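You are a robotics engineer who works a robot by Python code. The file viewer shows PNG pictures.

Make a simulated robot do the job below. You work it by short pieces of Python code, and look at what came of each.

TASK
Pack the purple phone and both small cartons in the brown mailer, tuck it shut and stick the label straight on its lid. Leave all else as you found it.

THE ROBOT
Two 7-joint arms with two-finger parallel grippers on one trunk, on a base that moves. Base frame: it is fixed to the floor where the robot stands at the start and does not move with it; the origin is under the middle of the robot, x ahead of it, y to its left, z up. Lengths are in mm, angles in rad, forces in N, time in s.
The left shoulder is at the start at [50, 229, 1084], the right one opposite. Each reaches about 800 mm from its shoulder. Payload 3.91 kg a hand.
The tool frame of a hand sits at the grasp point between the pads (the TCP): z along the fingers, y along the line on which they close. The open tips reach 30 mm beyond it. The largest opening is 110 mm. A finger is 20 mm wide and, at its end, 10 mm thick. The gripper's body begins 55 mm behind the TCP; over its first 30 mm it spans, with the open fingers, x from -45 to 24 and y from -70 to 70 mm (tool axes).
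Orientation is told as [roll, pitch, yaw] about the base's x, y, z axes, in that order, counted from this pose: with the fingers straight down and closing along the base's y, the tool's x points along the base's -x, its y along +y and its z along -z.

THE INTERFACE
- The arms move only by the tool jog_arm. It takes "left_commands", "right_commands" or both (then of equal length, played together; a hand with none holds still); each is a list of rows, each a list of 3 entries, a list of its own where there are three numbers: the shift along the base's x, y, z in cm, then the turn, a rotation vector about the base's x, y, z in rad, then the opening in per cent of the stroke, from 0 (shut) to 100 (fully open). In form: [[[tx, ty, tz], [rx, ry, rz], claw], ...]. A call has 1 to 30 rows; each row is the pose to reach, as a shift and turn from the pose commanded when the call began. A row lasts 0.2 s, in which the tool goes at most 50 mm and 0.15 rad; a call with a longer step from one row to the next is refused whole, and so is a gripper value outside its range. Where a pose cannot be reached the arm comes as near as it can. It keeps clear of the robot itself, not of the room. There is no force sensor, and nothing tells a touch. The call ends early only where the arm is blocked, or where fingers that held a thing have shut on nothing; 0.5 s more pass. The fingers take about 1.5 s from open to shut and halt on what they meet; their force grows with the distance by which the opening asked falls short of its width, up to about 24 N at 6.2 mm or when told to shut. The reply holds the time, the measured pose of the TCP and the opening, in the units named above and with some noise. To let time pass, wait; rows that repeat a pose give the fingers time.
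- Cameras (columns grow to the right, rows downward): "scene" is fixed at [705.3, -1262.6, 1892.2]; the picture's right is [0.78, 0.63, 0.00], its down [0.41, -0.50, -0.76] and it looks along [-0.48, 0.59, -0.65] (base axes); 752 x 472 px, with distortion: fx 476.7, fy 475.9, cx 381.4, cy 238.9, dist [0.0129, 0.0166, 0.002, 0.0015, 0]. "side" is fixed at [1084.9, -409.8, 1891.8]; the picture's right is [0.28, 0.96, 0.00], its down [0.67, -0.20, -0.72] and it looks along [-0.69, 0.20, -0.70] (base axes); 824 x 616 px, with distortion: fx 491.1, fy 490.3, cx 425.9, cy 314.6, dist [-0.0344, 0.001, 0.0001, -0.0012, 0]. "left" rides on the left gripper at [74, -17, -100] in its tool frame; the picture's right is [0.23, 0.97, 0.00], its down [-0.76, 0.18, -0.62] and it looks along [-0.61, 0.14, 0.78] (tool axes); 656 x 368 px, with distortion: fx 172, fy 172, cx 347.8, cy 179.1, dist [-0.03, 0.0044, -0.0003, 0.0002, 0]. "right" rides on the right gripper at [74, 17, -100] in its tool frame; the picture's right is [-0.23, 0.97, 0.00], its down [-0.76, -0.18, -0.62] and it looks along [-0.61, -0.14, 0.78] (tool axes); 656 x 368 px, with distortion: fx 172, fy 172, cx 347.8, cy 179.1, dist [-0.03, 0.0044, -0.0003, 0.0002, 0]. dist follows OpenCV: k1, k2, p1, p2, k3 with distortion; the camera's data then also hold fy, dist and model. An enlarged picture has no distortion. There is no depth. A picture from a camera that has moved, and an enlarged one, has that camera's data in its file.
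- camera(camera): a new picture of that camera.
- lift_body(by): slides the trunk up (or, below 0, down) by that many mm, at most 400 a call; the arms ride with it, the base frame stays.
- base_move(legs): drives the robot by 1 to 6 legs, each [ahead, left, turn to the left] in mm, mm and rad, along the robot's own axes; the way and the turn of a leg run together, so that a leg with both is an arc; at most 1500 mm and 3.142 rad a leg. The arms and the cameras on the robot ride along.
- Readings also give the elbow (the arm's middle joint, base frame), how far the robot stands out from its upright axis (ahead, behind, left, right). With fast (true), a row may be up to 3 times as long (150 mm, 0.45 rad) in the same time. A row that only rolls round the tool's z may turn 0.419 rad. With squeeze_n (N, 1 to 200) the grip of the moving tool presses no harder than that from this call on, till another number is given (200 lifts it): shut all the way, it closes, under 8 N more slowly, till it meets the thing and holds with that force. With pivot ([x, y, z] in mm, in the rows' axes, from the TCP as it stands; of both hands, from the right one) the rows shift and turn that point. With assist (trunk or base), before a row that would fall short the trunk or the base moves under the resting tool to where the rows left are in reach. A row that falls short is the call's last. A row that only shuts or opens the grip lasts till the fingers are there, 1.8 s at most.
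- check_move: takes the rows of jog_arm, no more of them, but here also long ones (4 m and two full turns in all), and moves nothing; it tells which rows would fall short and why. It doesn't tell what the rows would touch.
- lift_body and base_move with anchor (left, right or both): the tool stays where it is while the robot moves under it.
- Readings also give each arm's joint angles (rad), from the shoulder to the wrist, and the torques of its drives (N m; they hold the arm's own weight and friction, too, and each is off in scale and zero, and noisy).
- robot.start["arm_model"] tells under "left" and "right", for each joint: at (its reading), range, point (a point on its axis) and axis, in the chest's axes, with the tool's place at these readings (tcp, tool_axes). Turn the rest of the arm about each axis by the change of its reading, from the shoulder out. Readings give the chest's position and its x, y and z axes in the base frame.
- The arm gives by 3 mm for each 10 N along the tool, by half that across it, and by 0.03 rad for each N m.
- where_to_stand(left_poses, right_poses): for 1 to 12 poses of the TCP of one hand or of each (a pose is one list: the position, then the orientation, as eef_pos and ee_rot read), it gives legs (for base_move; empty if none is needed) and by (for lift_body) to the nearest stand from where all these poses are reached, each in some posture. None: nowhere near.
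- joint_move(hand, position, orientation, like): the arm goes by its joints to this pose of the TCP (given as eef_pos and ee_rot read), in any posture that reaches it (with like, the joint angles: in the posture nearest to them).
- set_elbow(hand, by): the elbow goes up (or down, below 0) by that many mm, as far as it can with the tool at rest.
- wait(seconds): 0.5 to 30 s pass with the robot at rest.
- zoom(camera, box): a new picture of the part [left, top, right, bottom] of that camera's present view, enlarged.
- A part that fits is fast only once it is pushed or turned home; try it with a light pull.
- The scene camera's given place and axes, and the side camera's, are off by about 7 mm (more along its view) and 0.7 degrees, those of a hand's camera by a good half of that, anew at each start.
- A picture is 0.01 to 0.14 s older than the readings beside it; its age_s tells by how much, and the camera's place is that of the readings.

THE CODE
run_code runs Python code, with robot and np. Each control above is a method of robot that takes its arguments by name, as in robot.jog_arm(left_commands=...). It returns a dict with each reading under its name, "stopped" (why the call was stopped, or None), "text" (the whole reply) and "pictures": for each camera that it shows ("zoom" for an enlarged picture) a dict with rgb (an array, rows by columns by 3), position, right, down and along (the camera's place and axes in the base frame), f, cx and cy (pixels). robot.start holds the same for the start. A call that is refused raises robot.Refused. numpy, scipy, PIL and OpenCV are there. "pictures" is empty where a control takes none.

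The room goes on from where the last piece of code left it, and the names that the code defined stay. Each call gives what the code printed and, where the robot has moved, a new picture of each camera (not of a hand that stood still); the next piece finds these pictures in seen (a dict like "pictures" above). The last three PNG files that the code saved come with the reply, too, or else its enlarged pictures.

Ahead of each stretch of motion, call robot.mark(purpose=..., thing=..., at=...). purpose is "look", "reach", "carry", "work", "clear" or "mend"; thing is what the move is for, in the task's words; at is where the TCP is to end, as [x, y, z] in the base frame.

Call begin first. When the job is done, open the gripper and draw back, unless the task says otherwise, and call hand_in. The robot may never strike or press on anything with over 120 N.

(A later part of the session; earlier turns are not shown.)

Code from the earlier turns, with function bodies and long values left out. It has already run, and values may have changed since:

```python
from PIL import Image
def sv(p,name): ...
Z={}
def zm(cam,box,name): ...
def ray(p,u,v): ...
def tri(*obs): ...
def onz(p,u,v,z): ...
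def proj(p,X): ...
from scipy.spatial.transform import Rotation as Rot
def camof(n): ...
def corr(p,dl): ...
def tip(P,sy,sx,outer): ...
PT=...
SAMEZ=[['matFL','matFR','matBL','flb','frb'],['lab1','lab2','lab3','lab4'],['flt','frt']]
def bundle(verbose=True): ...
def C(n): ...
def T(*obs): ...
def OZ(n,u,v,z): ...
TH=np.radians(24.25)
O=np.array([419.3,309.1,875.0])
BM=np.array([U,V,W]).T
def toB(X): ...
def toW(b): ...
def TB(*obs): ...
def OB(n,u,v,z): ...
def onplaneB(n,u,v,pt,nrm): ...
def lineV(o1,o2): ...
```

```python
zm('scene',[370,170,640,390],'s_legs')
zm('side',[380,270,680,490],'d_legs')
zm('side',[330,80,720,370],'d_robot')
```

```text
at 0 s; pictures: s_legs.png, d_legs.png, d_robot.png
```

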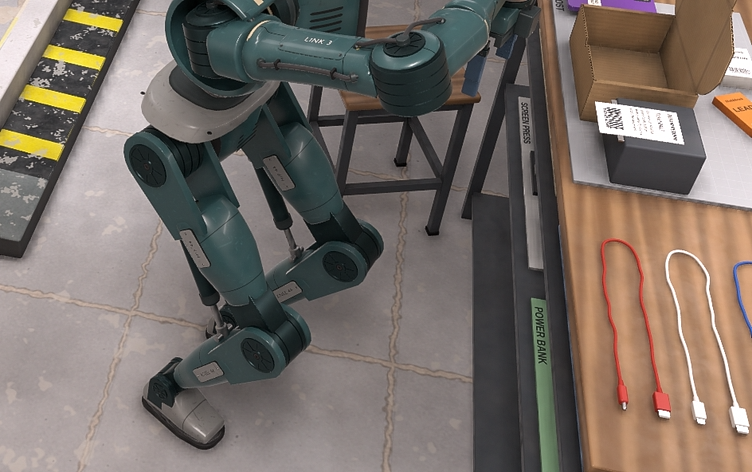

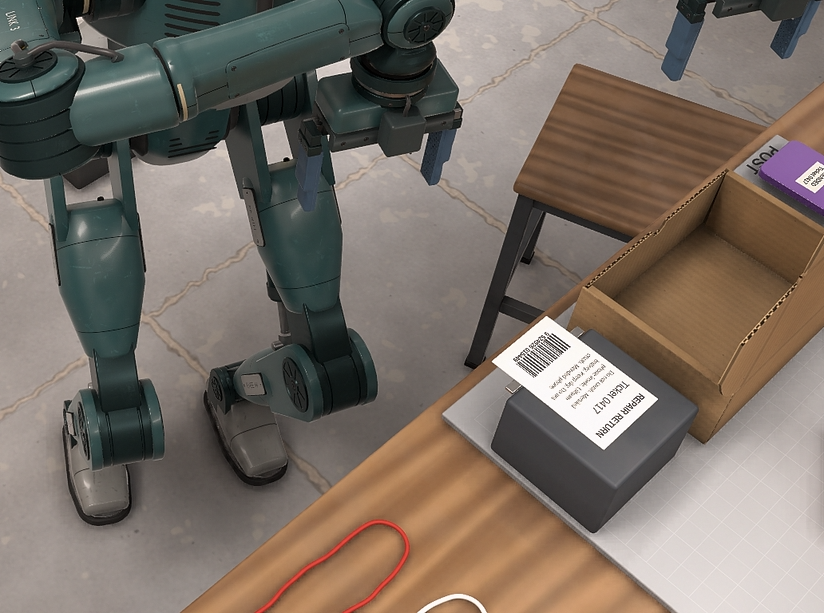

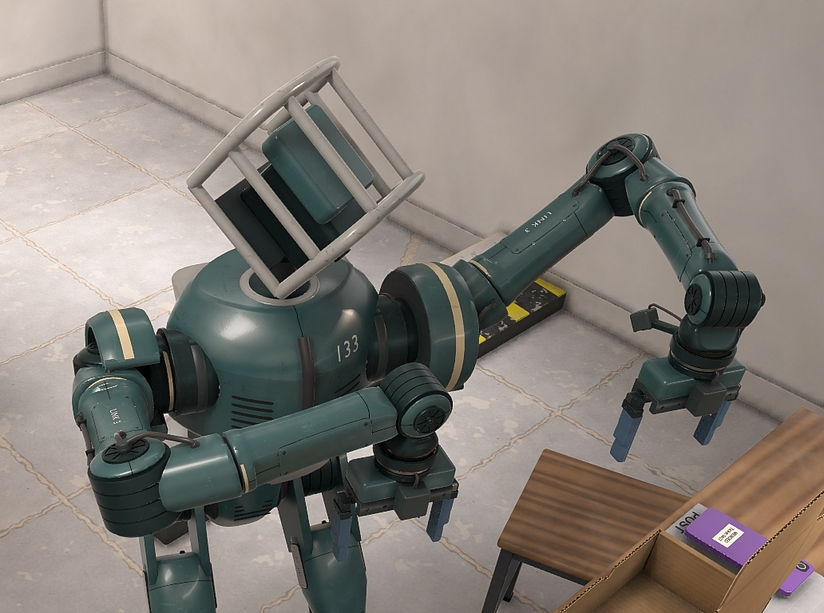

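```python
print('L knee hub',T(('s_legs',340,265),('d_legs',294,385)))
print('R knee hub',T(('s_legs',258,355),('d_legs',84,440)))
print('R toe',OZ('s_legs',215,445,10),OZ('d_legs',105,524,10))
print('stool legs',OB('s_legs',432,234,-875),OB('s_legs',401,165,-875),OB('d_legs',470,366,-875),OB('d_legs',526,262,-875))
print('stool seat corner',TB(('s_legs',346,106),('d_legs',514,188)))
print('table edge',OB('d_legs',185,610,-4),OB('s_legs',585,470,-4),OB('d_legs',820,85,-4))
print('table leg',OB('s_legs',466,217,-875),'low shelf',OB('s_legs',473,195,-760),OB('s_legs',473,400,-760))
AM=robot.start['arm_model']
def fk(h,q):
    m=AM[h];R=np.eye(3);t=np.zeros(3);pts=[];axs=[]
    for i in range(7):
        p=np.array(m['point'][i]);a=np.array(m['axis'][i]);a=a/np.linalg.norm(a)
        pts.append(R@p+t);axs.append(R@a)
        Ri=Rot.from_rotvec(a*(q[i]-m['at'][i])).as_matrix()
        t=t+R@(p-Ri@p);R=R@Ri
    return R@np.array(m['tcp'])+t,R@np.array(m['tool_axes']).T,np.array(pts),np.array(axs)
for h in('left','right'):
    p,R,pts,_=fk(h,AM[h]['at']);print(p,np.linalg.norm(pts[3]-pts[1]),np.linalg.norm(pts[5]-pts[3]),np.linalg.norm(p-pts[5]))
    print(np.round(fk(h,np.zeros(7))[2]),np.round(fk(h,np.zeros(7))[1],2))
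R0=np.diag([-1.,1,-1])
def Rz(a): return Rot.from_euler('z',a,degrees=True).as_matrix()
def Ry(a): return Rot.from_euler('y',a,degrees=True).as_matrix()
def Rx(a): return Rot.from_euler('x',a,degrees=True).as_matrix()
def eul2R(e): return Rot.from_euler('xyz',e).as_matrix()@R0
def R2eul(R): return Rot.from_matrix(R@R0.T).as_euler('xyz')
def poseW(b,Rb): return [float(x) for x in list(toW(b))+list(R2eul(BM@Rb))]
print(robot.where_to_stand(left_poses=[poseW([76,237,38],R0),poseW([257,82,38],Rz(-90)@Ry(-20)@R0),poseW([70,0,38],Rz(-90)@R0)],right_poses=[poseW([258,-52,34],Rz(118.5)@Ry(-15)@R0),poseW([85,-30,45],Ry(-15)@R0)])['text'])
```

```text
L knee hub (array([165.5,  90.9, 431.2]), [1.9, 1.9])
R knee hub (array([ 162.3, -192.9,  422.2]), [5.9, 5.9])
R toe [  64.6 -149.5   10. ] [  66.4 -141.8   10. ]
stool legs [ -80.3  508.9 -875. ] [-172.3  770.2 -875. ] [-339.3  410.6 -875. ] [-423.6  673.7 -875. ]
stool seat corner (array([-354.8,  403.3, -430.3]), [3.2, 3.2])
table edge [ -33.  -567.8   -4. ] [ -44.  -780.1   -4. ] [-34.6 407.4  -4. ]
table leg [   5.6  597.7 -875. ] low shelf [  -1.1  556.1 -760. ] [  -3.   -98.8 -760. ]
[319.1 412.7  -6.4] 310.64722757494553 300.70359159810516 190.00002631578766
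[[  50.  165.    0.]
 [  50.  229.    0.]
 [  50.  229.  -93.]
 [  70.  229. -310.]
 [  50.  229. -406.]
 [  50.  229. -610.]
 [  50.  229. -665.]] [[-1.  0.  0.]
 [ 0.  1.  0.]
 [-0.  0. -1.]]
[350.9  33.3 -43.7] 310.6575284779044 300.6341796935272 190.00005263157166
[[  50. -165.    0.]
 [  50. -229.    0.]
 [  50. -229.  -93.]
 [  70. -229. -310.]
 [  50. -229. -406.]
 [  50. -229. -610.]
 [  50. -229. -665.]] [[-1.  0. -0.]
 [ 0.  1.  0.]
 [ 0.  0. -1.]]
legs: None
by: None
at 0 s; pictures: scene, side
```

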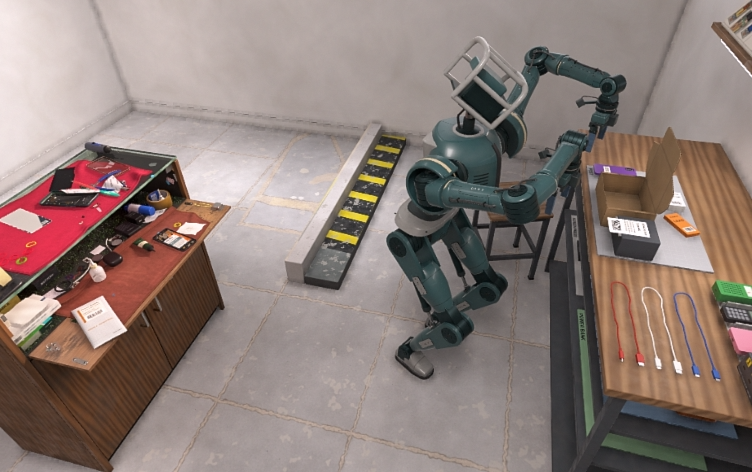

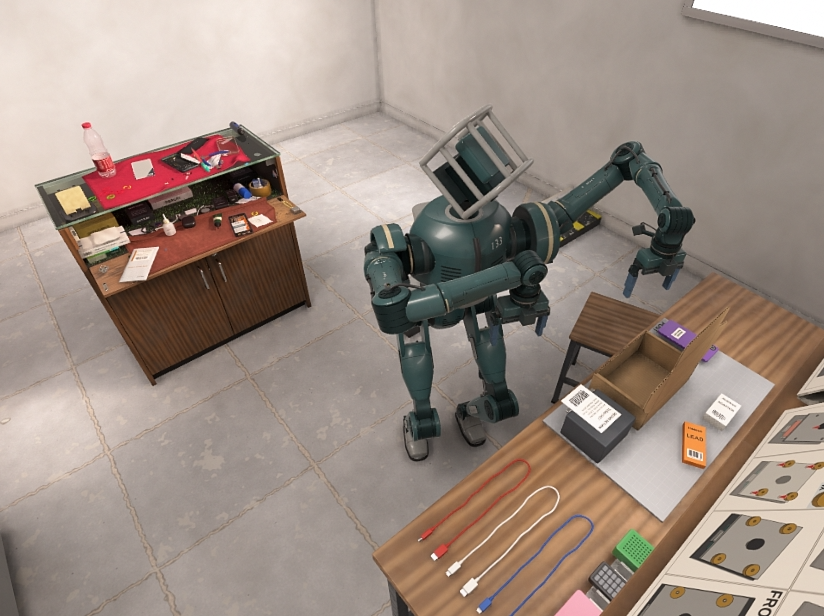

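```python
def standB(legs,start=(2.4,-1.6,0.001)):
    x,y,h=start
    for a,l,t in legs:
        if abs(t)<1e-6: dx,dy=a,l
        else: dx=(a*np.sin(t)-l*(1-np.cos(t)))/t;dy=(a*(1-np.cos(t))+l*np.sin(t))/t
        x+=dx*np.cos(h)-dy*np.sin(h);y+=dx*np.sin(h)+dy*np.cos(h);h+=t
    return toB([x,y,875])[:2],round(np.degrees(h-TH),1)
for kw in [dict(left_poses=[poseW([257,82,38],Rz(-90)@Ry(20)@R0)]),dict(right_poses=[poseW([258,-52,34],Rz(118.5)@Ry(15)@R0)]),dict(right_poses=[poseW([258,-52,34],Rz(-61.5)@R0)]),
  dict(left_poses=[poseW([76,237,38],R0),poseW([257,82,38],Rz(-90)@Ry(20)@R0),poseW([70,0,38],Rz(-90)@R0)],right_poses=[poseW([258,-52,34],Rz(118.5)@R0),poseW([85,-30,45],R0)])]:
    r=robot.where_to_stand(**kw);print(r['legs'],r['by'],standB(r['legs']) if r['legs'] is not None else None)
print((Ry(20)@R0)[:,2],(Ry(-20)@R0)[:,2])
print('wing profile',[onplaneB('s_lidlow',*uv,[147,0,0],[1,0,0]) for uv in [(340,301),(347,307),(357,310),(372,307),(385,298),(400,287),(411,276),(447,186),(441,76)]])
print('flap profile',[onplaneB('s_lidtop',*uv,[147,0,0],[1,0,0]) for uv in [(445,460),(470,400),(497,342),(506,305),(506,280),(500,250),(418,61),(408,63),(398,76),(380,115),(347,197)]])
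print('creases',[onplaneB('s_lidlow',*uv,[147,0,0],[1,0,0]) for uv in [(352,277),(420,125),(283,62),(305,15)]],[onplaneB('s_lidtop',*uv,[147,0,0],[1,0,0]) for uv in [(330,220),(240,425),(360,240),(430,420)]])
print('notch',[onplaneB('r0',*uv,[0,0,0],[1,0,0]) for uv in [(430,250),(426,238),(445,228),(480,228),(249,329)]])
```

```text
[[150.0, 0.0, 0.0]] 0.0 (array([-370.9, -173.5]), np.float64(-24.2))
[[150.0, 75.0, 0.0], [0.0, 0.0, 1.047]] 0.0 (array([-340.2, -105.1]), np.float64(35.8))
[[150.0, 75.0, 0.0], [0.0, 0.0, 1.047]] 0.0 (array([-340.2, -105.1]), np.float64(35.8))
None None None
[-0.34202014  0.         -0.93969262] [ 0.34202014  0.         -0.93969262]
wing profile [array([ 147. , -110.4,   80.6]), array([ 147. , -122.1,   85.2]), array([ 147. , -135.6,   93.1]), array([ 147. , -151.3,  106.5]), array([ 147. , -161.3,  119.3]), array([ 147. , -172.3,  134. ]), array([ 147. , -178.7,  145.3]), array([ 147. , -172.3,  194.2]), array([ 147. , -109.8,  217.6])]
flap profile [array([ 147. , -103. ,  225.2]), array([ 147. , -101.3,  249.2]), array([ 147. , -102.1,  273.3]), array([147. , -95.8, 284.6]), array([147. , -86.4, 289.4]), array([147. , -70. , 292.4]), array([147. ,  83.3, 290.7]), array([147. ,  92.8, 285.2]), array([147. ,  97.7, 277.3]), array([147. ,  99.7, 259.6]), array([147. ,  98.9, 224.3])]
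creases [array([ 147. , -111.8,   97. ]), array([ 147. , -111.1,  189.9]), array([147. , 110. ,  91.1]), array([147. , 105.8, 124.7])] [array([147. , 107.1, 209.6]), array([147. , 113.8, 110.2]), array([147. ,  66.3, 222.7]), array([147. , -74.7, 225. ])]
notch [array([  0. , -14.2,  77.6]), array([ 0. , -8.5, 68.1]), array([ 0. ,  1.4, 67. ]), array([-0. ,  8.3, 77.3]), array([   0. , -114. ,   78.3])]
at 0 s; pictures: scene, side
```

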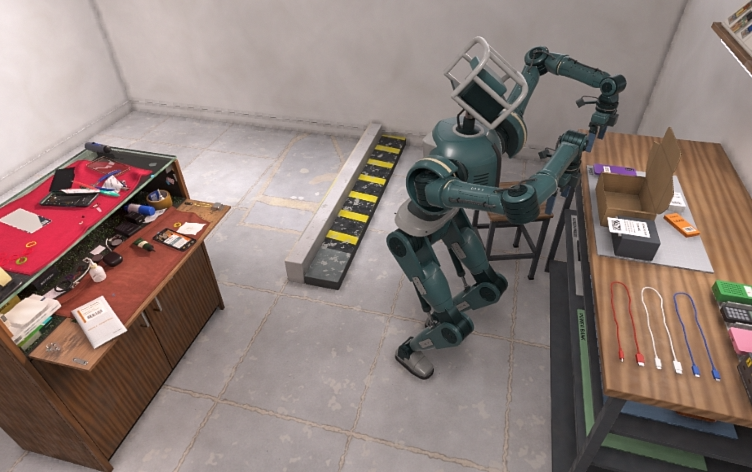

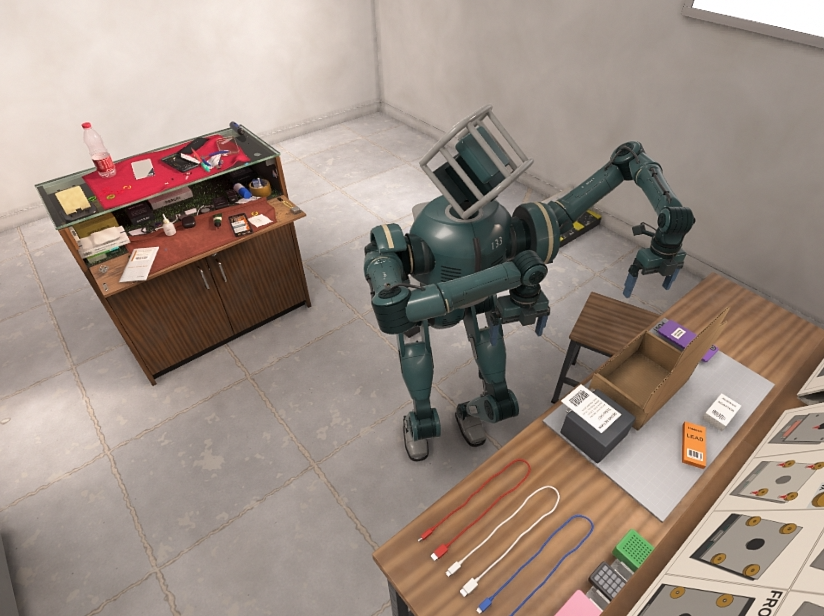

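```python
RNG=np.array(AM['left']['range'])
def chestT(st):  # st=(u,v,heading deg,chest z above mat)
    return np.array([st[0],st[1],st[3]]),Rz(st[2])
def fkB(h,q,st):
    c,Rc=chestT(st);p,R,pts,ax=fk(h,q);return c+Rc@p,Rc@R,c+pts@Rc.T,ax@Rc.T
def ik(h,q,st,p,R,n=60):
    q=np.array(q,float)
    for i in range(n):
        p0,Rr,pts,ax=fkB(h,q,st)
        e=np.concatenate([(p-p0)/300,Rot.from_matrix(R@Rr.T).as_rotvec()])
        if np.linalg.norm(e)<1e-3:break
        J=np.vstack([np.cross(ax,p0-pts).T/300,ax.T])
        for k in range(3):
            dq=J.T@np.linalg.solve(J@J.T+1e-3*np.eye(6),e)
            bad=((q<=RNG[:,0]+.03)&(dq<0))|((q>=RNG[:,1]-.03)&(dq>0))
            if not bad.any():break
            J[:,bad]=0
        m=np.abs(dq).max()
        if m>.3:dq*=.3/m
        q=np.clip(q+dq,RNG[:,0]+.03,RNG[:,1]-.03)
    return q,np.linalg.norm(e)
def lidpts():
    P=[]
    for z in np.arange(78,292,8):
        w=105 if z>218 else (175 if 140<z<195 else (110+(z-78)*1.2 if z<=140 else 175-(z-195)*2.8))
        for v in np.linspace(-w,w,30):P.append([148,v,z])
    for u in np.linspace(0,148,16):P+=[[u,109,78],[u,-109,78],[u,117,78],[u,-117,78]]
    for v in np.linspace(-116,116,24):P+=[[1,v,78],[0,v,50]]
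    return np.array(P)
LP=lidpts()
def segd(P,a,b):
    t=np.clip((P-a)@(b-a)/((b-a)@(b-a)),0,1);return np.linalg.norm(P-(a+t[:,None]*(b-a)),axis=1)
def boxd(P,lo,hi): return np.linalg.norm(np.maximum(0,np.maximum(np.array(lo)-P,P-np.array(hi))),axis=1)
def handclear(h,p,R,gap,P):
    L=(P-p)@R;s=-1 if h=='left' else 1;g=gap/2
    return dict(body=min(boxd(L,[-25,-max(62,g+17),-102],[25,max(62,g+17),-50]).min(),boxd(L,[-46,-20,-102],[0,20,-55]).min()),
      wrist=(segd(L,np.array([0,0,-120.]),np.array([0,0,-190.]))-48).min(),cam=(segd(L,np.array([30,0,-115.]),np.array([80,s*18,-108.]))-20).min(),
      fing=min(boxd(L,[-10,g,-55],[10,g+14,30]).min(),boxd(L,[-10,-g-14,-55],[10,-g,30]).min()))
def armclear(h,q,st,P):
    p,R,pts,_=fkB(h,q,st);return min((segd(P,pts[3],pts[5])-38).min(),(segd(P,pts[1],pts[3])-55).min())
rng=np.random.default_rng(0)
def sols(h,st,p,R,n=25):
    out=[]
    for i in range(n):
        q,e=ik(h,rng.uniform(RNG[:,0]*.7,RNG[:,1]*.7),st,np.array(p,float),R)
        if e<3e-3: out.append(q)
    return out
for st in [(-300,0,0,309),(-300,0,0,389),(-260,0,0,349),(-330,0,0,329)]:
  for h,p,R,nm in [('left',[257,82,36],Rz(-90)@Ry(-t)@R0,'ad%d'%t) for t in (0,15)]+[('right',[258,-52,33],Rz(118.5)@Ry(-t)@R0,'ld%d'%t) for t in (0,15,25)]:
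    S=sols(h,st,p,R,14)
    print(st,nm,sorted([(int(armclear(h,q,st,LP)),tuple(int(x) for x in fkB(h,q,st)[2][3])) for q in S])[::-2][:5])
```

```text
(-300, 0, 0, 309) ad0 [(-21, (33, 281, 193)), (-34, (5, 216, 132)), (-35, (22, 259, 163))]
(-300, 0, 0, 309) ad15 [(43, (47, 266, 388)), (-34, (-6, 231, 115)), (-36, (-26, 122, 120))]
(-300, 0, 0, 309) ld0 [(3, (59, -255, 321)), (-33, (13, -207, 145))]
(-300, 0, 0, 309) ld15 [(30, (57, -272, 310)), (14, (52, -283, 266)), (-9, (41, -276, 213)), (-35, (11, -203, 142))]
(-300, 0, 0, 309) ld25 [(42, (58, -237, 348)), (0, (40, -280, 211))]
(-300, 0, 0, 389) ad0 [(19, (46, 279, 312)), (8, (60, 224, 402)), (-1, (24, 271, 249)), (-13, (13, 258, 227)), (-29, (-3, 229, 199))]
(-300, 0, 0, 389) ad15 [(44, (58, 265, 401)), (6, (11, 303, 239)), (-1, (3, 293, 222)), (-32, (-29, 209, 171)), (-34, (-41, 130, 181))]
(-300, 0, 0, 389) ld0 [(0, (49, -250, 310)), (-1, (45, -251, 295)), (-15, (23, -239, 241))]
(-300, 0, 0, 389) ld15 [(19, (60, -221, 376)), (-4, (24, -249, 245)), (-20, (9, -223, 218)), (-32, (-9, -168, 201))]
(-300, 0, 0, 389) ld25 [(39, (55, -247, 333)), (-2, (25, -245, 245)), (-14, (16, -230, 229))]
(-260, 0, 0, 349) ad0 [(35, (92, 299, 352)), (19, (75, 318, 265)), (-4, (57, 307, 212)), (-27, (38, 281, 170))]
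(-260, 0, 0, 349) ad15 [(47, (80, 338, 348)), (45, (78, 343, 334)), (-28, (2, 259, 123)), (-35, (-13, 204, 109))]
(-260, 0, 0, 349) ld0 [(21, (88, -291, 288)), (17, (98, -263, 365)), (-8, (69, -286, 225)), (-34, (-21, -114, 130)), (-34, (-21, -114, 130))]
(-260, 0, 0, 349) ld15 [(40, (96, -249, 396)), (-25, (39, -266, 167))]
(-260, 0, 0, 349) ld25 [(26, (68, -315, 241)), (12, (56, -304, 208))]
(-330, 0, 0, 329) ad0 [(1, (21, 265, 263)), (-11, (13, 258, 231)), (-33, (-33, 132, 166))]
(-330, 0, 0, 329) ad15 [(30, (25, 286, 331)), (-8, (-1, 284, 203)), (-17, (-7, 270, 186)), (-33, (-26, 205, 151)), (-34, (-38, 124, 163))]
(-330, 0, 0, 329) ld0 [(-11, (29, -231, 299)), (-27, (26, -189, 357)), (-31, (9, -220, 215)), (-36, (5, -213, 206))]
(-330, 0, 0, 329) ld15 [(-8, (17, -237, 240)), (-22, (8, -222, 214)), (-32, (-17, -126, 199))]
(-330, 0, 0, 329) ld25 [(20, (29, -207, 314)), (2, (23, -235, 263)), (-16, (14, -223, 228)), (-30, (1, -184, 206)), (-33, (-3, -143, 216))]
at 0 s; pictures: none, as the robot has not moved
```

```python
S={}
def upd(r):
    S.update({k:v for k,v in r.items() if k not in('pictures','text')});return r
upd(robot.start)
def stand():
    c=toB(S['chest position']);ax=np.array(S['chest axes'][0]);return (c[0],c[1],np.degrees(np.arctan2(ax[1],ax[0])-TH),c[2])
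def cur(h): return BM.T@(np.array(S[h+'_eef_pos'])-O),BM.T@eul2R(S[h+'_ee_rot'])
def show():
    print('t',S['time'],'stopped',S['stopped'],'stand',np.round(stand(),1))
    for h in('left','right'):
        p,R=cur(h);print(h,np.round(p,1),'z',np.round(R[:,2],3),'x',np.round(R[:,0],3),'gap',S[h+'_finger_gap'],'elbow',toB(S[h+'_elbow']),'\n   q',S[h+'_joint angles'],'tq',S[h+'_joint torques'])
def legto(u,v,hd):
    x,y,h=S['robot x, y, heading'];g=toW([u,v,0]);t=TH+np.radians(hd)-h
    d=Rz(-np.degrees(h+t/2))@np.array([g[0]-x,g[1]-y,0])/np.sinc(t/2/np.pi)
    return [float(d[0]),float(d[1]),float(t)]
def mark(p,t,b): robot.mark(purpose=p,thing=t,at=[float(x) for x in np.round(toW(b),1)])
mark('reach','purple phone',[76,237,36])
upd(robot.lift_body(by=140))
lg=legto(-275,0,0);print(lg)
r=upd(robot.base_move(legs=[lg]));print(r['text']);show()
```

```text
[205.59860949914685, 159.51890515698634, 0.4222423436086249]
time: 8.6
left_eef_pos: [297.7, 678.7, 1218.5]
left_ee_rot: [0.001, 0.0, 0.378]
left_finger_gap: 109.7
left_joint angles: [0.239, 2.199, -0.047, 1.953, 2.22, -1.543, 0.279]
left_joint torques: [6.73, 11.69, 5.81, -2.13, 0.09, -0.16, 0.15]
left_elbow: [-1.0, 632.6, 1405.6]
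right_eef_pos: [466.3, 337.2, 1181.5]
right_ee_rot: [0.0, 0.0, 0.38]
right_finger_gap: 110.1
right_joint angles: [1.866, 0.171, -1.403, 1.735, -1.244, 1.731, -1.527]
right_joint torques: [16.82, -0.35, 7.43, -2.57, 0.1, 0.11, -0.11]
right_elbow: [571.7, 60.4, 1316.5]
trunk travel left (down, up): [-443.0, 60.0]
robot x, y, heading: [152.4, 175.1, 0.38]
stands out: [411.0, 295.0, 550.0, 313.0]
chest position: [153.7, 176.5, 1223.3]
chest axes: [[0.9289, 0.3703, 0.0], [-0.3703, 0.9289, 0.0], [0.0, 0.0, 1.0]]
stopped in leg 1: the robot was blocked (the scanner: something stands in the base's way); the commanded pose is now the measured one
t 8.6 stopped stopped in leg 1: the robot was blocked (the scanner: something stands in the base's way); the commanded pose is now the measured one stand [-296.6  -11.8   -2.5  348.3]
left [ 40.9 386.9 343.5] z [ 0.     0.001 -1.   ] x [-0.999  0.045  0.   ] gap 109.7 elbow [-250.3  467.6  530.6] 
   q [0.239, 2.199, -0.047, 1.953, 2.22, -1.543, 0.279] tq [6.73, 11.69, 5.81, -2.13, 0.09, -0.16, 0.15]
right [ 54.4   6.3 306.5] z [ 0.  0. -1.] x [-0.999  0.043  0.   ] gap 110.1 elbow [  36.8 -289.3  441.5] 
   q [1.866, 0.171, -1.403, 1.735, -1.244, 1.731, -1.527] tq [16.82, -0.35, 7.43, -2.57, 0.1, 0.11, -0.11]
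at 9 s; pictures: scene, right, left, side
```

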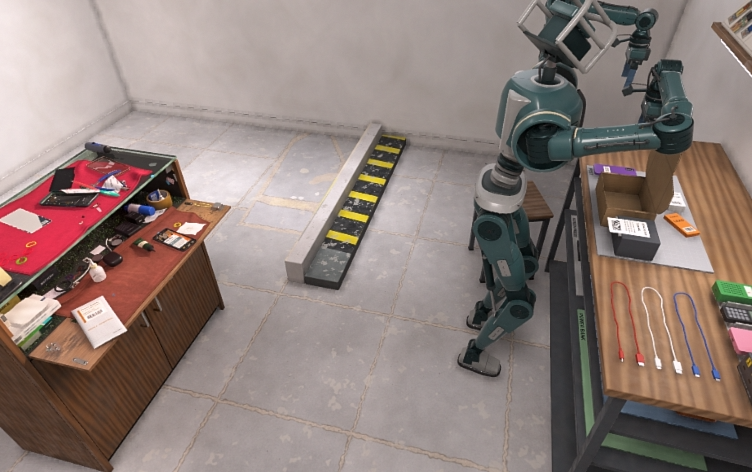

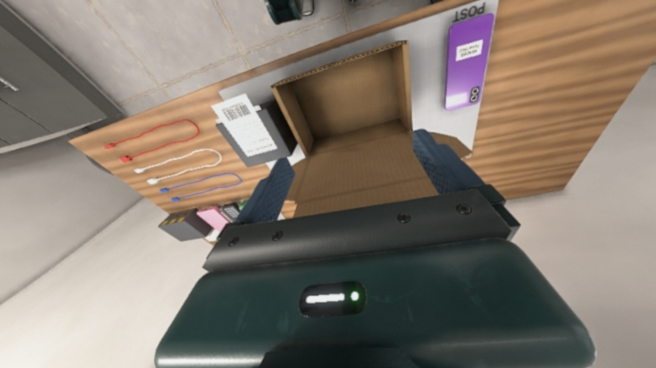

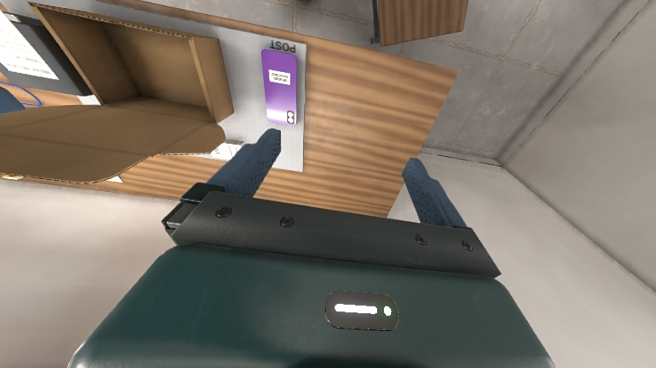

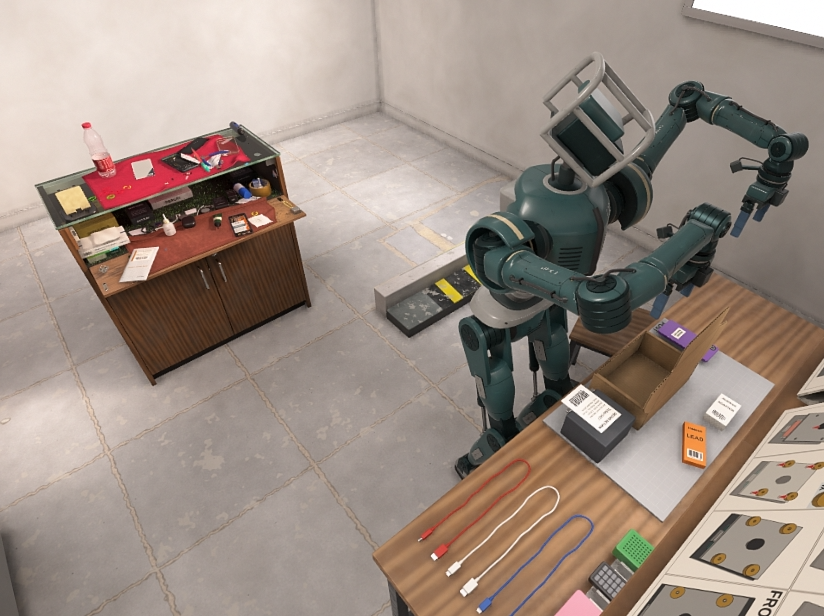

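```python
from PIL import ImageDraw
def overlay(n,polys,out=None,col=(0,255,0)):
    im=Image.fromarray(Z[n]['rgb']).convert('RGB');k=2;im=im.resize((im.width*k,im.height*k),Image.BICUBIC);d=ImageDraw.Draw(im);c=C(n)
    for pl in polys:
        pp=[tuple((proj(c,toW(b))+.5)*k-.5) for b in pl]
        if len(pp)>1:d.line(pp,fill=col,width=1)
        else:d.ellipse([pp[0][0]-3,pp[0][1]-3,pp[0][0]+3,pp[0][1]+3],outline=col)
    im.save((out or n)+'.png')
def rect(u0,u1,v0,v1,z): return [[u0,v0,z],[u1,v0,z],[u1,v1,z],[u0,v1,z],[u0,v0,z]]
MODEL=[rect(0,148,-116.5,116.5,78),rect(3,145,-108.5,108.5,78),[[0.2,271,21],[2.2,200.5,21],[150.5,202.5,21],[150,273,21],[0.2,271,21]],rect(-3,111,-244.5,-168.3,76.3)]
zm('right',[200,0,510,180],'r1');overlay('r1',MODEL)
zm('left',[0,0,330,190],'l1');overlay('l1',MODEL)
zm('side',[540,290,800,490],'d1');overlay('d1',MODEL)
```

```text
at 9 s; pictures: r1.png, l1.png, d1.png
```

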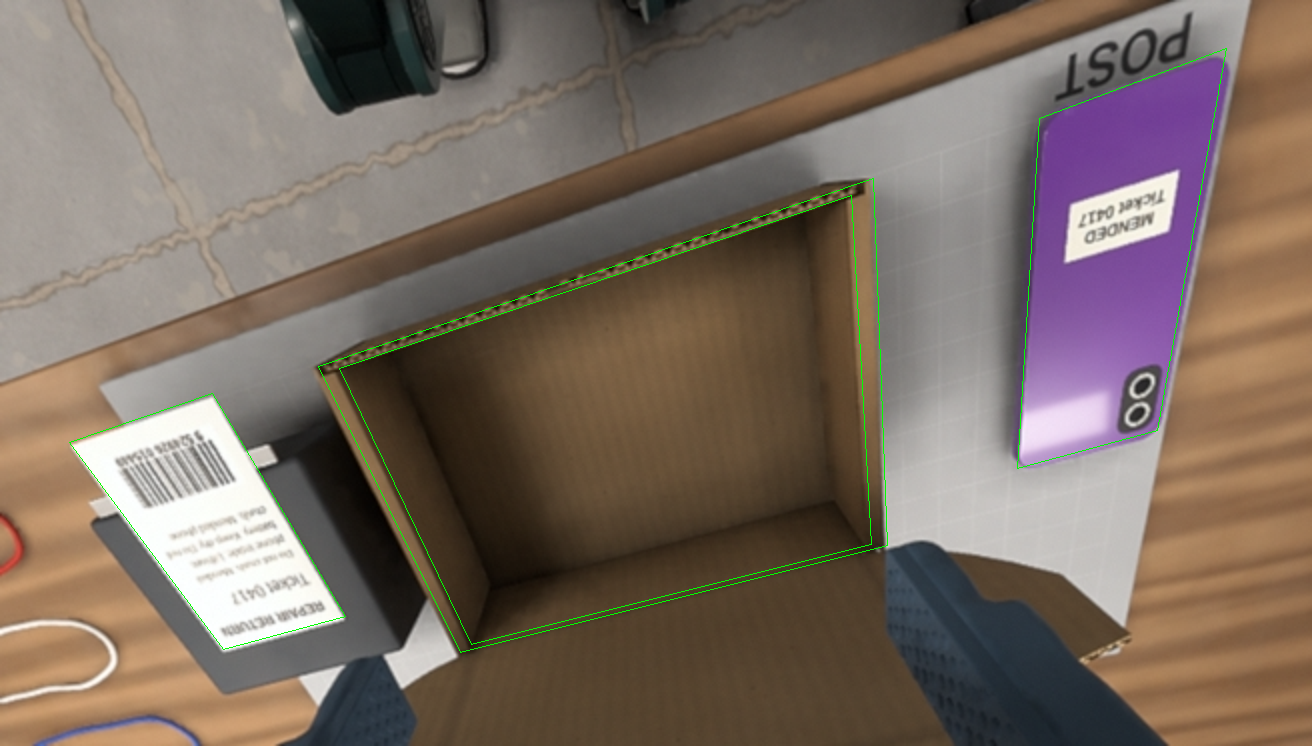

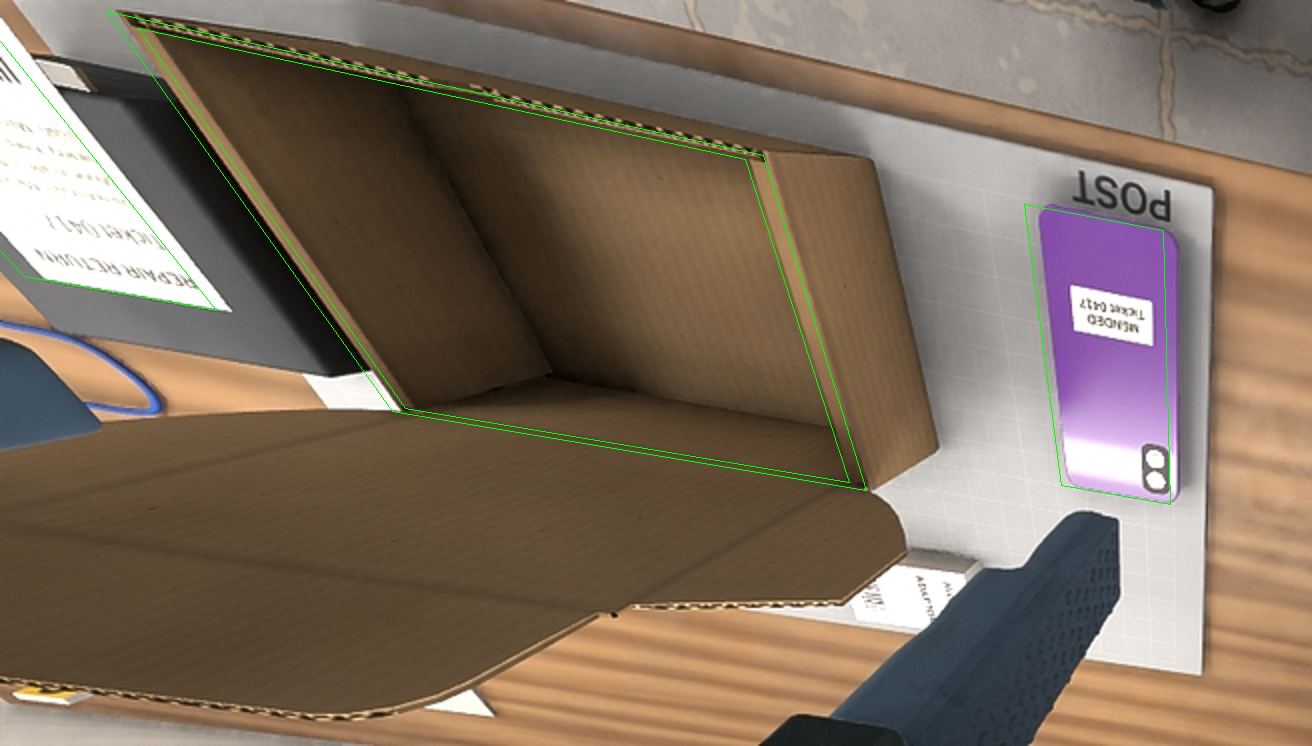

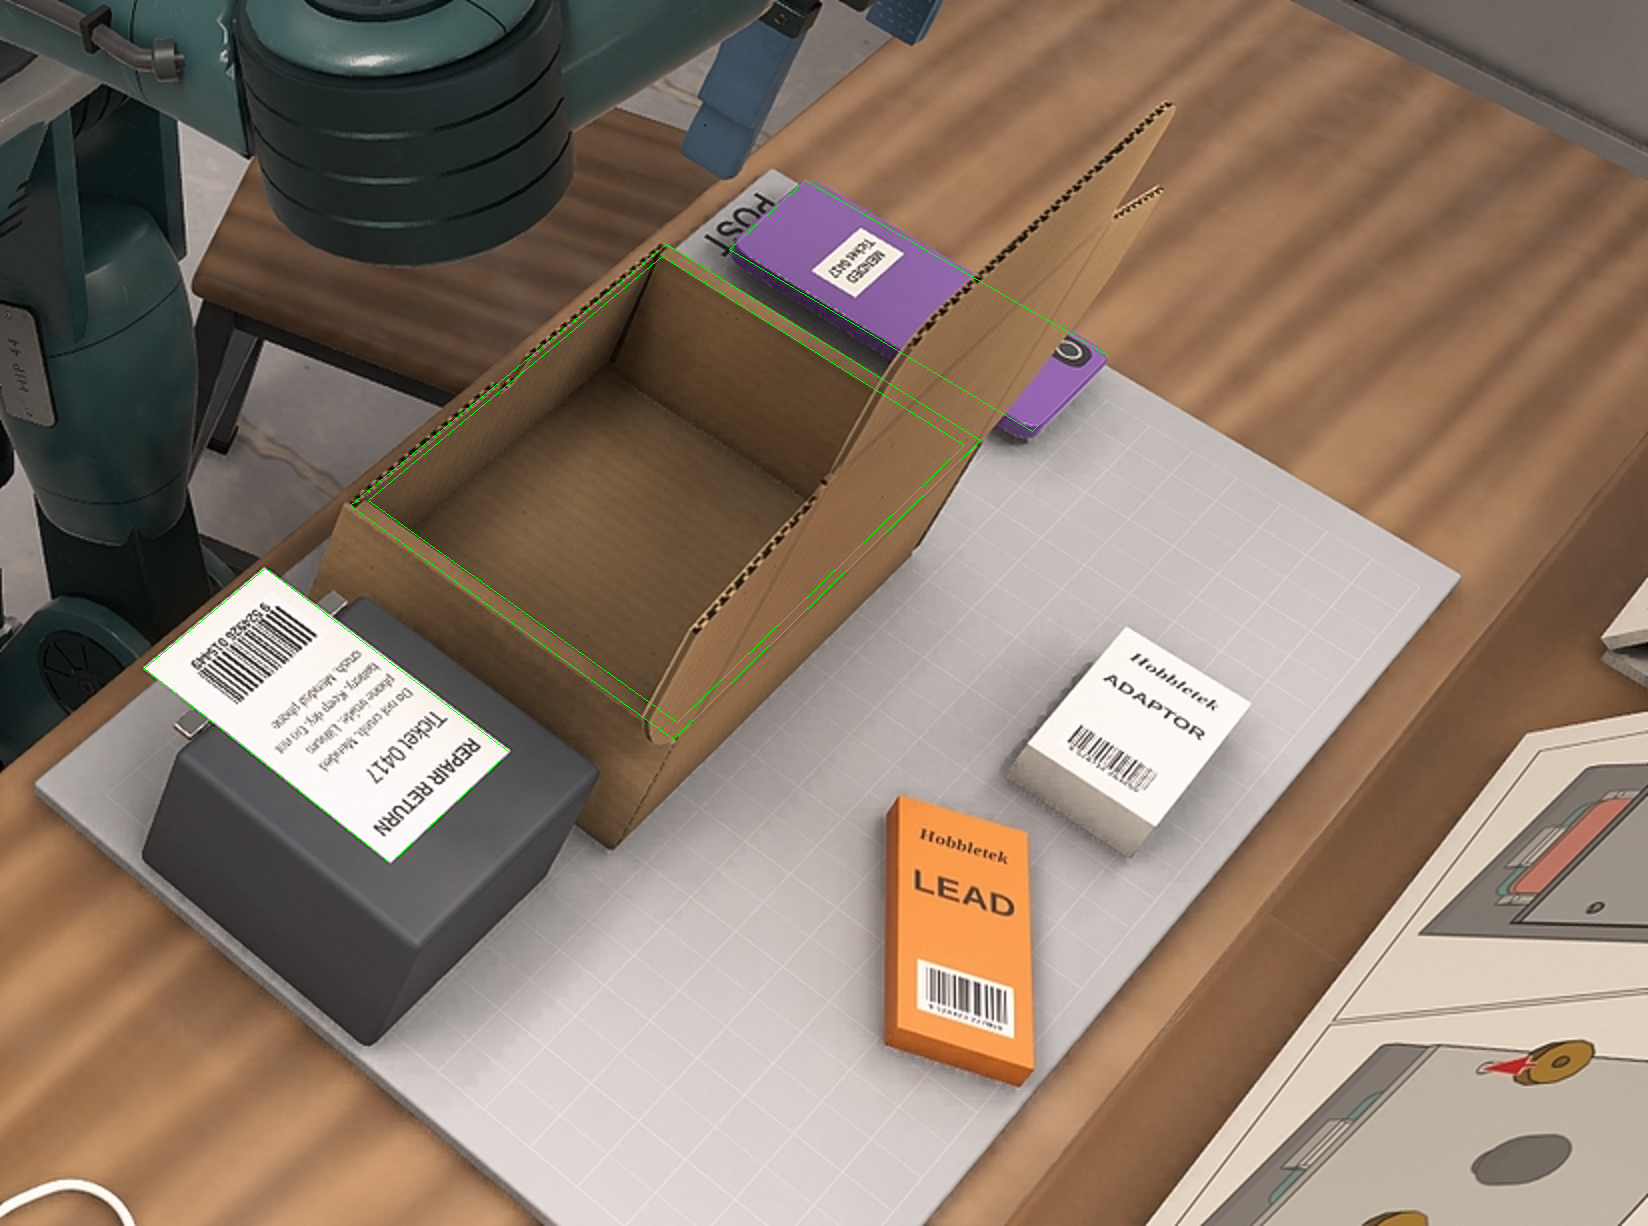

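```python
def h2(n,u,v): return (n,(u+.5)/2-.5,(v+.5)/2-.5)
PT['flt']+=[h2('l1',765,153),h2('r1',866,181)]
PT['frt']+=[h2('l1',119,12),h2('r1',317,367)]
PT['flb']=[('l0',357,132),('r0',567,84),h2('l1',874,158)]
PT['blb']=[h2('l1',938,448),('d_lidlow',657,212)]
PT['matFL']+=[h2('l1',1213,187)]
PT['matBL']+=[h2('l1',1202,675)]
PT['matFR']+=[h2('r1',99,385)]
PT['lab1']+=[h2('r1',213,395)];PT['lab2']+=[h2('r1',71,443)];PT['lab3']+=[h2('r1',223,651),h2('l1',45,278)];PT['lab4']+=[h2('r1',345,618),h2('l1',231,311)]
PT['pl1']=[('s_phone',206,169),('d_phone',547,292),('l_phone',366,149),h2('l1',1152,299),h2('r1',1179,170)]
PT['pl2']=[('s_phone',268,176),('d_phone',653,355),('l_phone',363,189),h2('l1',1153,346),h2('r1',1170,232)]
PT['pl3']=[('d_phone',533,463),('l_phone',273,203),h2('l1',1075,333),h2('r1',1064,264)]
PT['pl4']=[('d_phone',426,398),('l_phone',273,164),h2('l1',1070,285),h2('r1',1070,204)]
PT['wingL']+=[h2('l1',843,602),h2('r1',1130,636)]
SAMEZ.append(['pl1','pl2','pl3','pl4'])
XX=bundle()
for n in XX:print(n,toB(XX[n]))
print({k:v for k,v in Z['l1'].items() if k!='rgb'})
print({k:v for k,v in seen['left'].items() if k!='rgb'})
zm('left',[235,35,325,135],'l1p');overlay('l1p',MODEL)
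```

```text
scene [-1.5 -5.1  2.3] [ 0.43 -0.38  0.05]
side [0.2 0.1 3.4] [ 0.05 -0.2  -0.69]
left [ 0.9 -1.2 -0.3] [-0.13 -0.16  0.04]
right [-0.7  0.6 -2.3] [ 0.29 -0.01 -0.15]
flt [371.9 413.3 953.3] [0.4, 0.3, 0.8, 0.4, 0.5]
frt [466.4 203.1 953.7] [1.5, 0.4, 2.3, 1.7, 0.3, 0.5]
flb [371.7 413.5 875.5] [0.6, 0.3, 0.9]
frb [465.9 205.1 875. ] [0.3, 0.3]
flapL [ 519.   448.1 1165.1] [0.0, 0.0]
wingL [ 484.8  524.2 1067. ] [0.2, 0.9, 0.8, 0.6]
matFL [281.2 565.1 875. ] [0.2, 0.6, 0.2, 0.6]
matFR [510.2  55.8 874.5] [1.0, 0.7, 1.1, 1.1]
matBL [581.1 700.3 874.9] [0.3, 0.3, 0.1]
lab1 [485.4 154.8 950.9] [0.1, 0.0, 0.1]
lab2 [516.5  85.3 950.8] [0.1, 0.1, 0.0]
lab3 [620.7 132.7 951.1] [0.2, 0.1, 0.4, 0.5]
lab4 [589.3 201.8 951.2] [0.4, 0.5, 0.2, 0.3]
lead1 [617.6 381.  889.8] [0.0, 0.0]
lead2 [645.9 419.3 889.7] [0.2, 0.2]
blb [506.9 475.6 879.5] [0.4, 0.4]
pl1 [343.4 561.8 895.8] [0.3, 0.2, 0.4, 1.0, 0.6]
pl2 [363.7 571.3 895.8] [0.5, 0.6, 0.2, 0.2, 0.8]
pl3 [382.4 531.2 895.6] [0.9, 0.7, 1.2, 0.3]
pl4 [361.7 521.8 895.7] [0.2, 0.4, 0.2, 0.2]
rms 0.4255228135880754
flt [ -0.4 114.5  78.3]
frt [  -0.6 -116.    78.7]
flb [ -0.5 114.8   0.5]
frb [  -0.2 -113.9   -0. ]
flapL [148.   85.8 290.1]
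wingL [148.1 169.2 192. ]
matFL [-20.8 290.1  -0. ]
matFR [ -21.2 -268.3   -0.5]
matBL [ 3.082e+02  2.902e+02 -1.000e-01]
lab1 [  -3.1 -167.9   75.9]
lab2 [  -3.3 -244.    75.8]
lab3 [ 111.2 -243.5   76.1]
lab4 [ 111.  -167.7   76.2]
lead1 [210.3 -15.9  14.8]
lead2 [251.9   7.4  14.7]
blb [148.3 115.9   4.5]
pl1 [ 34.6 261.6  20.8]
pl2 [ 57.  261.9  20.8]
pl3 [ 57.5 217.7  20.6]
pl4 [ 34.8 217.6  20.7]
{'position': array([ 234.1,  635.6, 1317.8]), 'right': array([-5.707e-01,  8.212e-01,  5.000e-04]), 'down': array([0.643 , 0.4465, 0.6222]), 'along': array([ 0.5107,  0.3555, -0.7828]), 'f': 321.7, 'cx': 685.5, 'cy': 351.1, 'age_s': 0.123}
{'position': array([ 234.1,  635.6, 1317.8]), 'right': array([-5.707e-01,  8.212e-01,  5.000e-04]), 'down': array([0.643 , 0.4465, 0.6222]), 'along': array([ 0.5107,  0.3555, -0.7828]), 'f': 172.0, 'cx': 347.8, 'cy': 179.1, 'fy': 172.0, 'dist': array([-0.03  ,  0.0044, -0.0003,  0.0002,  0.    ]), 'model': 'radial', 'age_s': 0.123}
at 9 s; pictures: l1p.png
```

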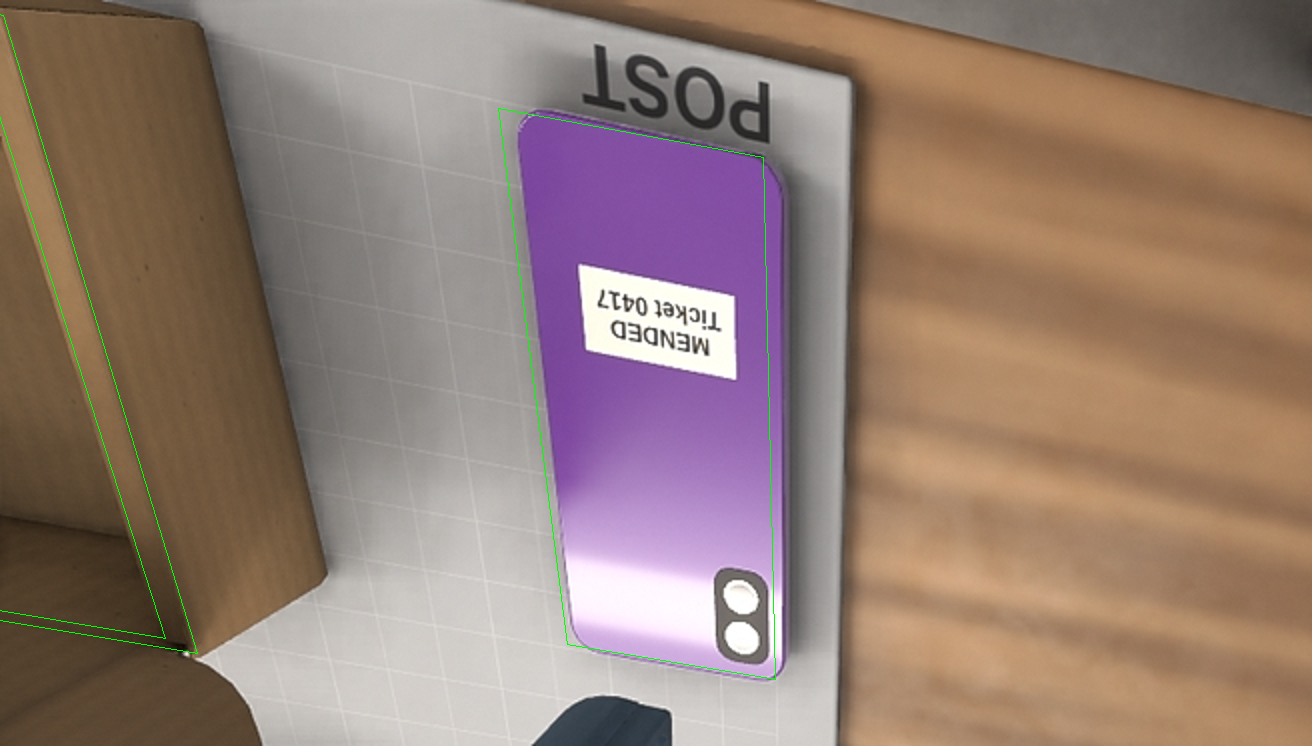

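```python
from scipy.interpolate import PchipInterpolator,CubicSpline
from scipy.spatial.transform import RotationSpline,Slerp
a=OB('d_phone',400,441,20.7);print('phone side',a,onplaneB('d_phone',378,473,a-[0,.5,0],[0,1,0]))
CMD={h:[*cur(h),110.] for h in('left','right')}
def dense(h,wps,N=400,start=None):
    W_=[start or CMD[h]]+[[np.array(w[0],float),w[1],w[2]] for w in wps]
    P=np.array([w[0] for w in W_]);Q=Rot.from_matrix([w[1] for w in W_]);G=np.array([w[2] for w in W_],float)
    d=np.maximum(np.maximum(np.linalg.norm(np.diff(P,axis=0),axis=1),300*(Q[1:]*Q[:-1].inv()).magnitude()),.5)
    t=np.r_[0,np.cumsum(d)];s=np.linspace(0,t[-1],N);q=Q.as_quat()
    for i in range(1,len(q)):
        if q[i]@q[i-1]<0:q[i]*=-1
    return PchipInterpolator(t,P)(s),Rot.from_quat(PchipInterpolator(t,q)(s)),np.interp(s,t,G)
def cost(D,v,w):
    P,Q,G=D;return np.r_[0,np.cumsum(np.maximum(np.linalg.norm(np.diff(P,axis=0),axis=1)/v,(Q[1:]*Q[:-1].inv()).magnitude()/w)+1e-9)]
def prof(n,ein=(.45,.8),eout=(.75,.5,.25)):
    w=np.ones(n)
    for i,x in enumerate(ein[:n]):w[i]=min(w[i],x)
    for i,x in enumerate(eout[::-1][:n]):w[-1-i]=min(w[-1-i],x)
    return w
def plan(left=None,right=None,v=42,w=.135,**kw):
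    D={h:dense(h,x) for h,x in(('left',left),('right',right)) if x}
    cs={h:cost(D[h],v,w) for h in D};tot=max(c[-1] for c in cs.values());n=1
    while prof(n,**kw).sum()<tot:n+=1
    f=np.cumsum(prof(n,**kw));f/=f[-1];out={}
    for h in D:
        P,Q,G=D[h];ix=np.clip(np.interp(f*cs[h][-1],cs[h],np.arange(len(P))),0,len(P)-1);k=np.arange(len(P))
        Rs=Slerp(k,Q)(ix).as_matrix()
        out[h]=[[np.array([np.interp(i,k,P[:,j]) for j in range(3)]),R,float(np.interp(i,k,G))] for i,R in zip(ix,Rs)]
    return out
def rows(h,T):
    p0,Rr,_=CMD[h]
    return [[[float(x) for x in BM@(p-p0)/10],[float(x) for x in BM@Rot.from_matrix(R@Rr.T).as_rotvec()],float(np.clip(g/1.1,0,100))] for p,R,g in T]
def dry(pl,P=None,step=2,chk=True,st=None,q0=None):
    P=LP if P is None else P;st=st or stand();qs={}
    for h,T in pl.items():
        q=np.array((q0 or {}).get(h,S[h+'_joint angles']));print(h,len(T),'rows')
        for i,(p,R,g) in enumerate(T):
            q,e=ik(h,q,st,p,R)
            if i%step==step-1 or i==len(T)-1: print(' ',i,np.round(p).astype(int),'q',np.round(q,2),'e%.0f'%(e*300),'el',np.round(fkB(h,q,st)[2][3]).astype(int),'arm',int(armclear(h,q,st,P)),{k:int(x) for k,x in handclear(h,p,R,g,P).items()})
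        qs[h]=q
    if chk:
        n=len(next(iter(pl.values())));ix=np.unique(np.round(np.linspace(0,n-1,min(n,30))).astype(int))
        print(robot.check_move(**{h+'_commands':rows(h,[T[i] for i in ix]) for h,T in pl.items()})['text'])
    return qs
def run(pl,quiet=False,**kw):
    n=len(next(iter(pl.values())));k=int(np.ceil(n/30));m=int(np.ceil(n/k))
    for a in range(0,n,m):
        r=upd(robot.jog_arm(**{h+'_commands':rows(h,T[a:a+m]) for h,T in pl.items()},**kw))
        for h,T in pl.items(): CMD[h]=list(T[a:a+m][-1])
        extra=[l for l in r['text'].split('\n') if l.split(':')[0] not in r]
        if extra:print(extra)
        if r['stopped']:
            for h in pl: CMD[h]=[*cur(h),CMD[h][2]]
            show();raise RuntimeError(r['stopped'])
    if not quiet:
        show()
        for h in pl: print(h,'err',np.round(cur(h)[0]-CMD[h][0],1),np.round(np.degrees(Rot.from_matrix(cur(h)[1]@CMD[h][1].T).as_rotvec()),1))
    return r
def addgrip(pl,**g):
    for h in pl: pl[h].append([pl[h][-1][0],pl[h][-1][1],g.get(h,pl[h][-1][2])])
    return pl
def YT(y,t): return Rz(y)@Ry(-t)@R0
Rl=YT(118.5,20);pLead=np.array([257.5,-52.4,9.8])-25*Rl[:,2];print(pLead)
pl=plan(left=[([68,262,170],R0,98),([76,239.7,85],R0,92)],
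        right=[([105,-115,305],YT(35,6),100),([190,-175,268],YT(70,14),85),([250,-135,165],YT(105,20),75),(pLead+[0,-4,45],Rl,72)])
dry(pl)
```

```text
phone side [ 37.6 203.7  20.7] [ 36.9 203.2  11.6]
[261.57994769 -59.91432887  33.29231552]
left 20 rows
  1 [ 44 371 329] q [ 0.19  2.2  -0.02  2.    2.22 -1.49  0.34] e0 el [-241  465  532] arm 317 {'body': 229, 'wrist': 280, 'cam': 318, 'fing': 193}
  3 [ 49 347 305] q [ 0.11  2.22  0.02  2.07  2.21 -1.39  0.42] e0 el [-226  462  536] arm 296 {'body': 199, 'wrist': 248, 'cam': 285, 'fing': 162}
  5 [ 53 325 279] q [ 0.01  2.23  0.06  2.12  2.18 -1.29  0.51] e0 el [-207  457  540] arm 263 {'body': 171, 'wrist': 216, 'cam': 255, 'fing': 133}
  7 [ 57 304 252] q [-0.11  2.26  0.11  2.17  2.15 -1.19  0.59] e0 el [-185  450  544] arm 230 {'body': 140, 'wrist': 187, 'cam': 226, 'fing': 107}
  9 [ 61 286 222] q [-0.24  2.3   0.15  2.2   2.11 -1.07  0.67] e0 el [-159  441  546] arm 199 {'body': 109, 'wrist': 158, 'cam': 197, 'fing': 89}
  11 [ 65 271 192] q [-0.37  2.34  0.19  2.21  2.06 -0.96  0.75] e0 el [-130  430  546] arm 170 {'body': 81, 'wrist': 127, 'cam': 168, 'fing': 79}
  13 [ 69 258 160] q [-0.5   2.39  0.21  2.21  2.   -0.85  0.83] e0 el [-100  416  541] arm 145 {'body': 60, 'wrist': 97, 'cam': 141, 'fing': 71}
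  15 [ 72 248 127] q [-0.63  2.45  0.23  2.2   1.93 -0.75  0.91] e0 el [-71 402 533] arm 125 {'body': 51, 'wrist': 71, 'cam': 118, 'fing': 66}
  17 [ 75 242  98] q [-0.74  2.5   0.24  2.18  1.86 -0.66  0.98] e0 el [-45 388 522] arm 100 {'body': 48, 'wrist': 54, 'cam': 104, 'fing': 63}
  19 [ 76 240  85] q [-0.78  2.52  0.24  2.16  1.83 -0.62  1.01] e0 el [-35 382 516] arm 90 {'body': 47, 'wrist': 49, 'cam': 101, 'fing': 62}
right 20 rows
  1 [ 63 -28 306] q [ 1.85  0.28 -1.38  1.81 -1.27  1.75 -1.72] e0 el [  31 -321  435] arm 176 {'body': 85, 'wrist': 117, 'cam': 158, 'fing': 66}
  3 [ 82 -77 306] q [ 1.81  0.44 -1.35  1.87 -1.32  1.77 -2.07] e0 el [  18 -368  420] arm 177 {'body': 77, 'wrist': 109, 'cam': 146, 'fing': 39}
  5 [ 106 -116  305] q [ 1.76  0.56 -1.32  1.88 -1.37  1.77 -2.44] e0 el [   4 -402  405] arm 177 {'body': 74, 'wrist': 101, 'cam': 134, 'fing': 44}
  7 [ 140 -150  296] q [ 1.7   0.65 -1.29  1.82 -1.43  1.73 -2.85] e0 el [ -10 -427  387] arm 172 {'body': 67, 'wrist': 94, 'cam': 129, 'fing': 34}
  9 [ 177 -172  277] q [ 1.36  0.71 -0.95  1.83 -1.59  1.84 -2.97] e81 el [ -22 -442  308] arm 170 {'body': 57, 'wrist': 94, 'cam': 131, 'fing': 31}
  11 [ 207 -172  251] q [ 1.26  0.82 -0.95  1.85 -1.6   1.71 -2.97] e194 el [ -49 -467  291] arm 167 {'body': 48, 'wrist': 89, 'cam': 130, 'fing': 19}
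  13 [ 233 -157  211] q [ 2.28  0.39 -2.54  2.03 -1.73  0.38 -2.97] e165 el [ -30 -360  526] arm 59 {'body': 52, 'wrist': 83, 'cam': 128, 'fing': 30}
  15 [ 253 -128  154] q [ 2.11  0.31 -2.54  1.93 -2.    0.25 -2.97] e179 el [   4 -339  487] arm 31 {'body': 43, 'wrist': 84, 'cam': 117, 'fing': 49}
  17 [260 -84 100] q [ 1.97  0.21 -2.54  1.81 -2.14  0.17 -2.97] e180 el [  28 -310  453] arm -3 {'body': 53, 'wrist': 82, 'cam': 121, 'fing': 58}
  19 [262 -64  78] q [ 1.92  0.17 -2.54  1.75 -2.17  0.15 -2.97] e179 el [  35 -296  439] arm -12 {'body': 56, 'wrist': 85, 'cam': 125, 'fing': 63}
right hand would fall short: row 9, 10, 11, 12, 13, 14, 15, 16, 17, 18, 19, 20 (row 9: joint 7 at its end (1 is at the shoulder); short by 6.0 mm and 0.035 rad; another posture of the arm reaches the last pose; with assist the robot looks for a place from which the rows are in reach)
at 9 s; pictures: scene, side
```

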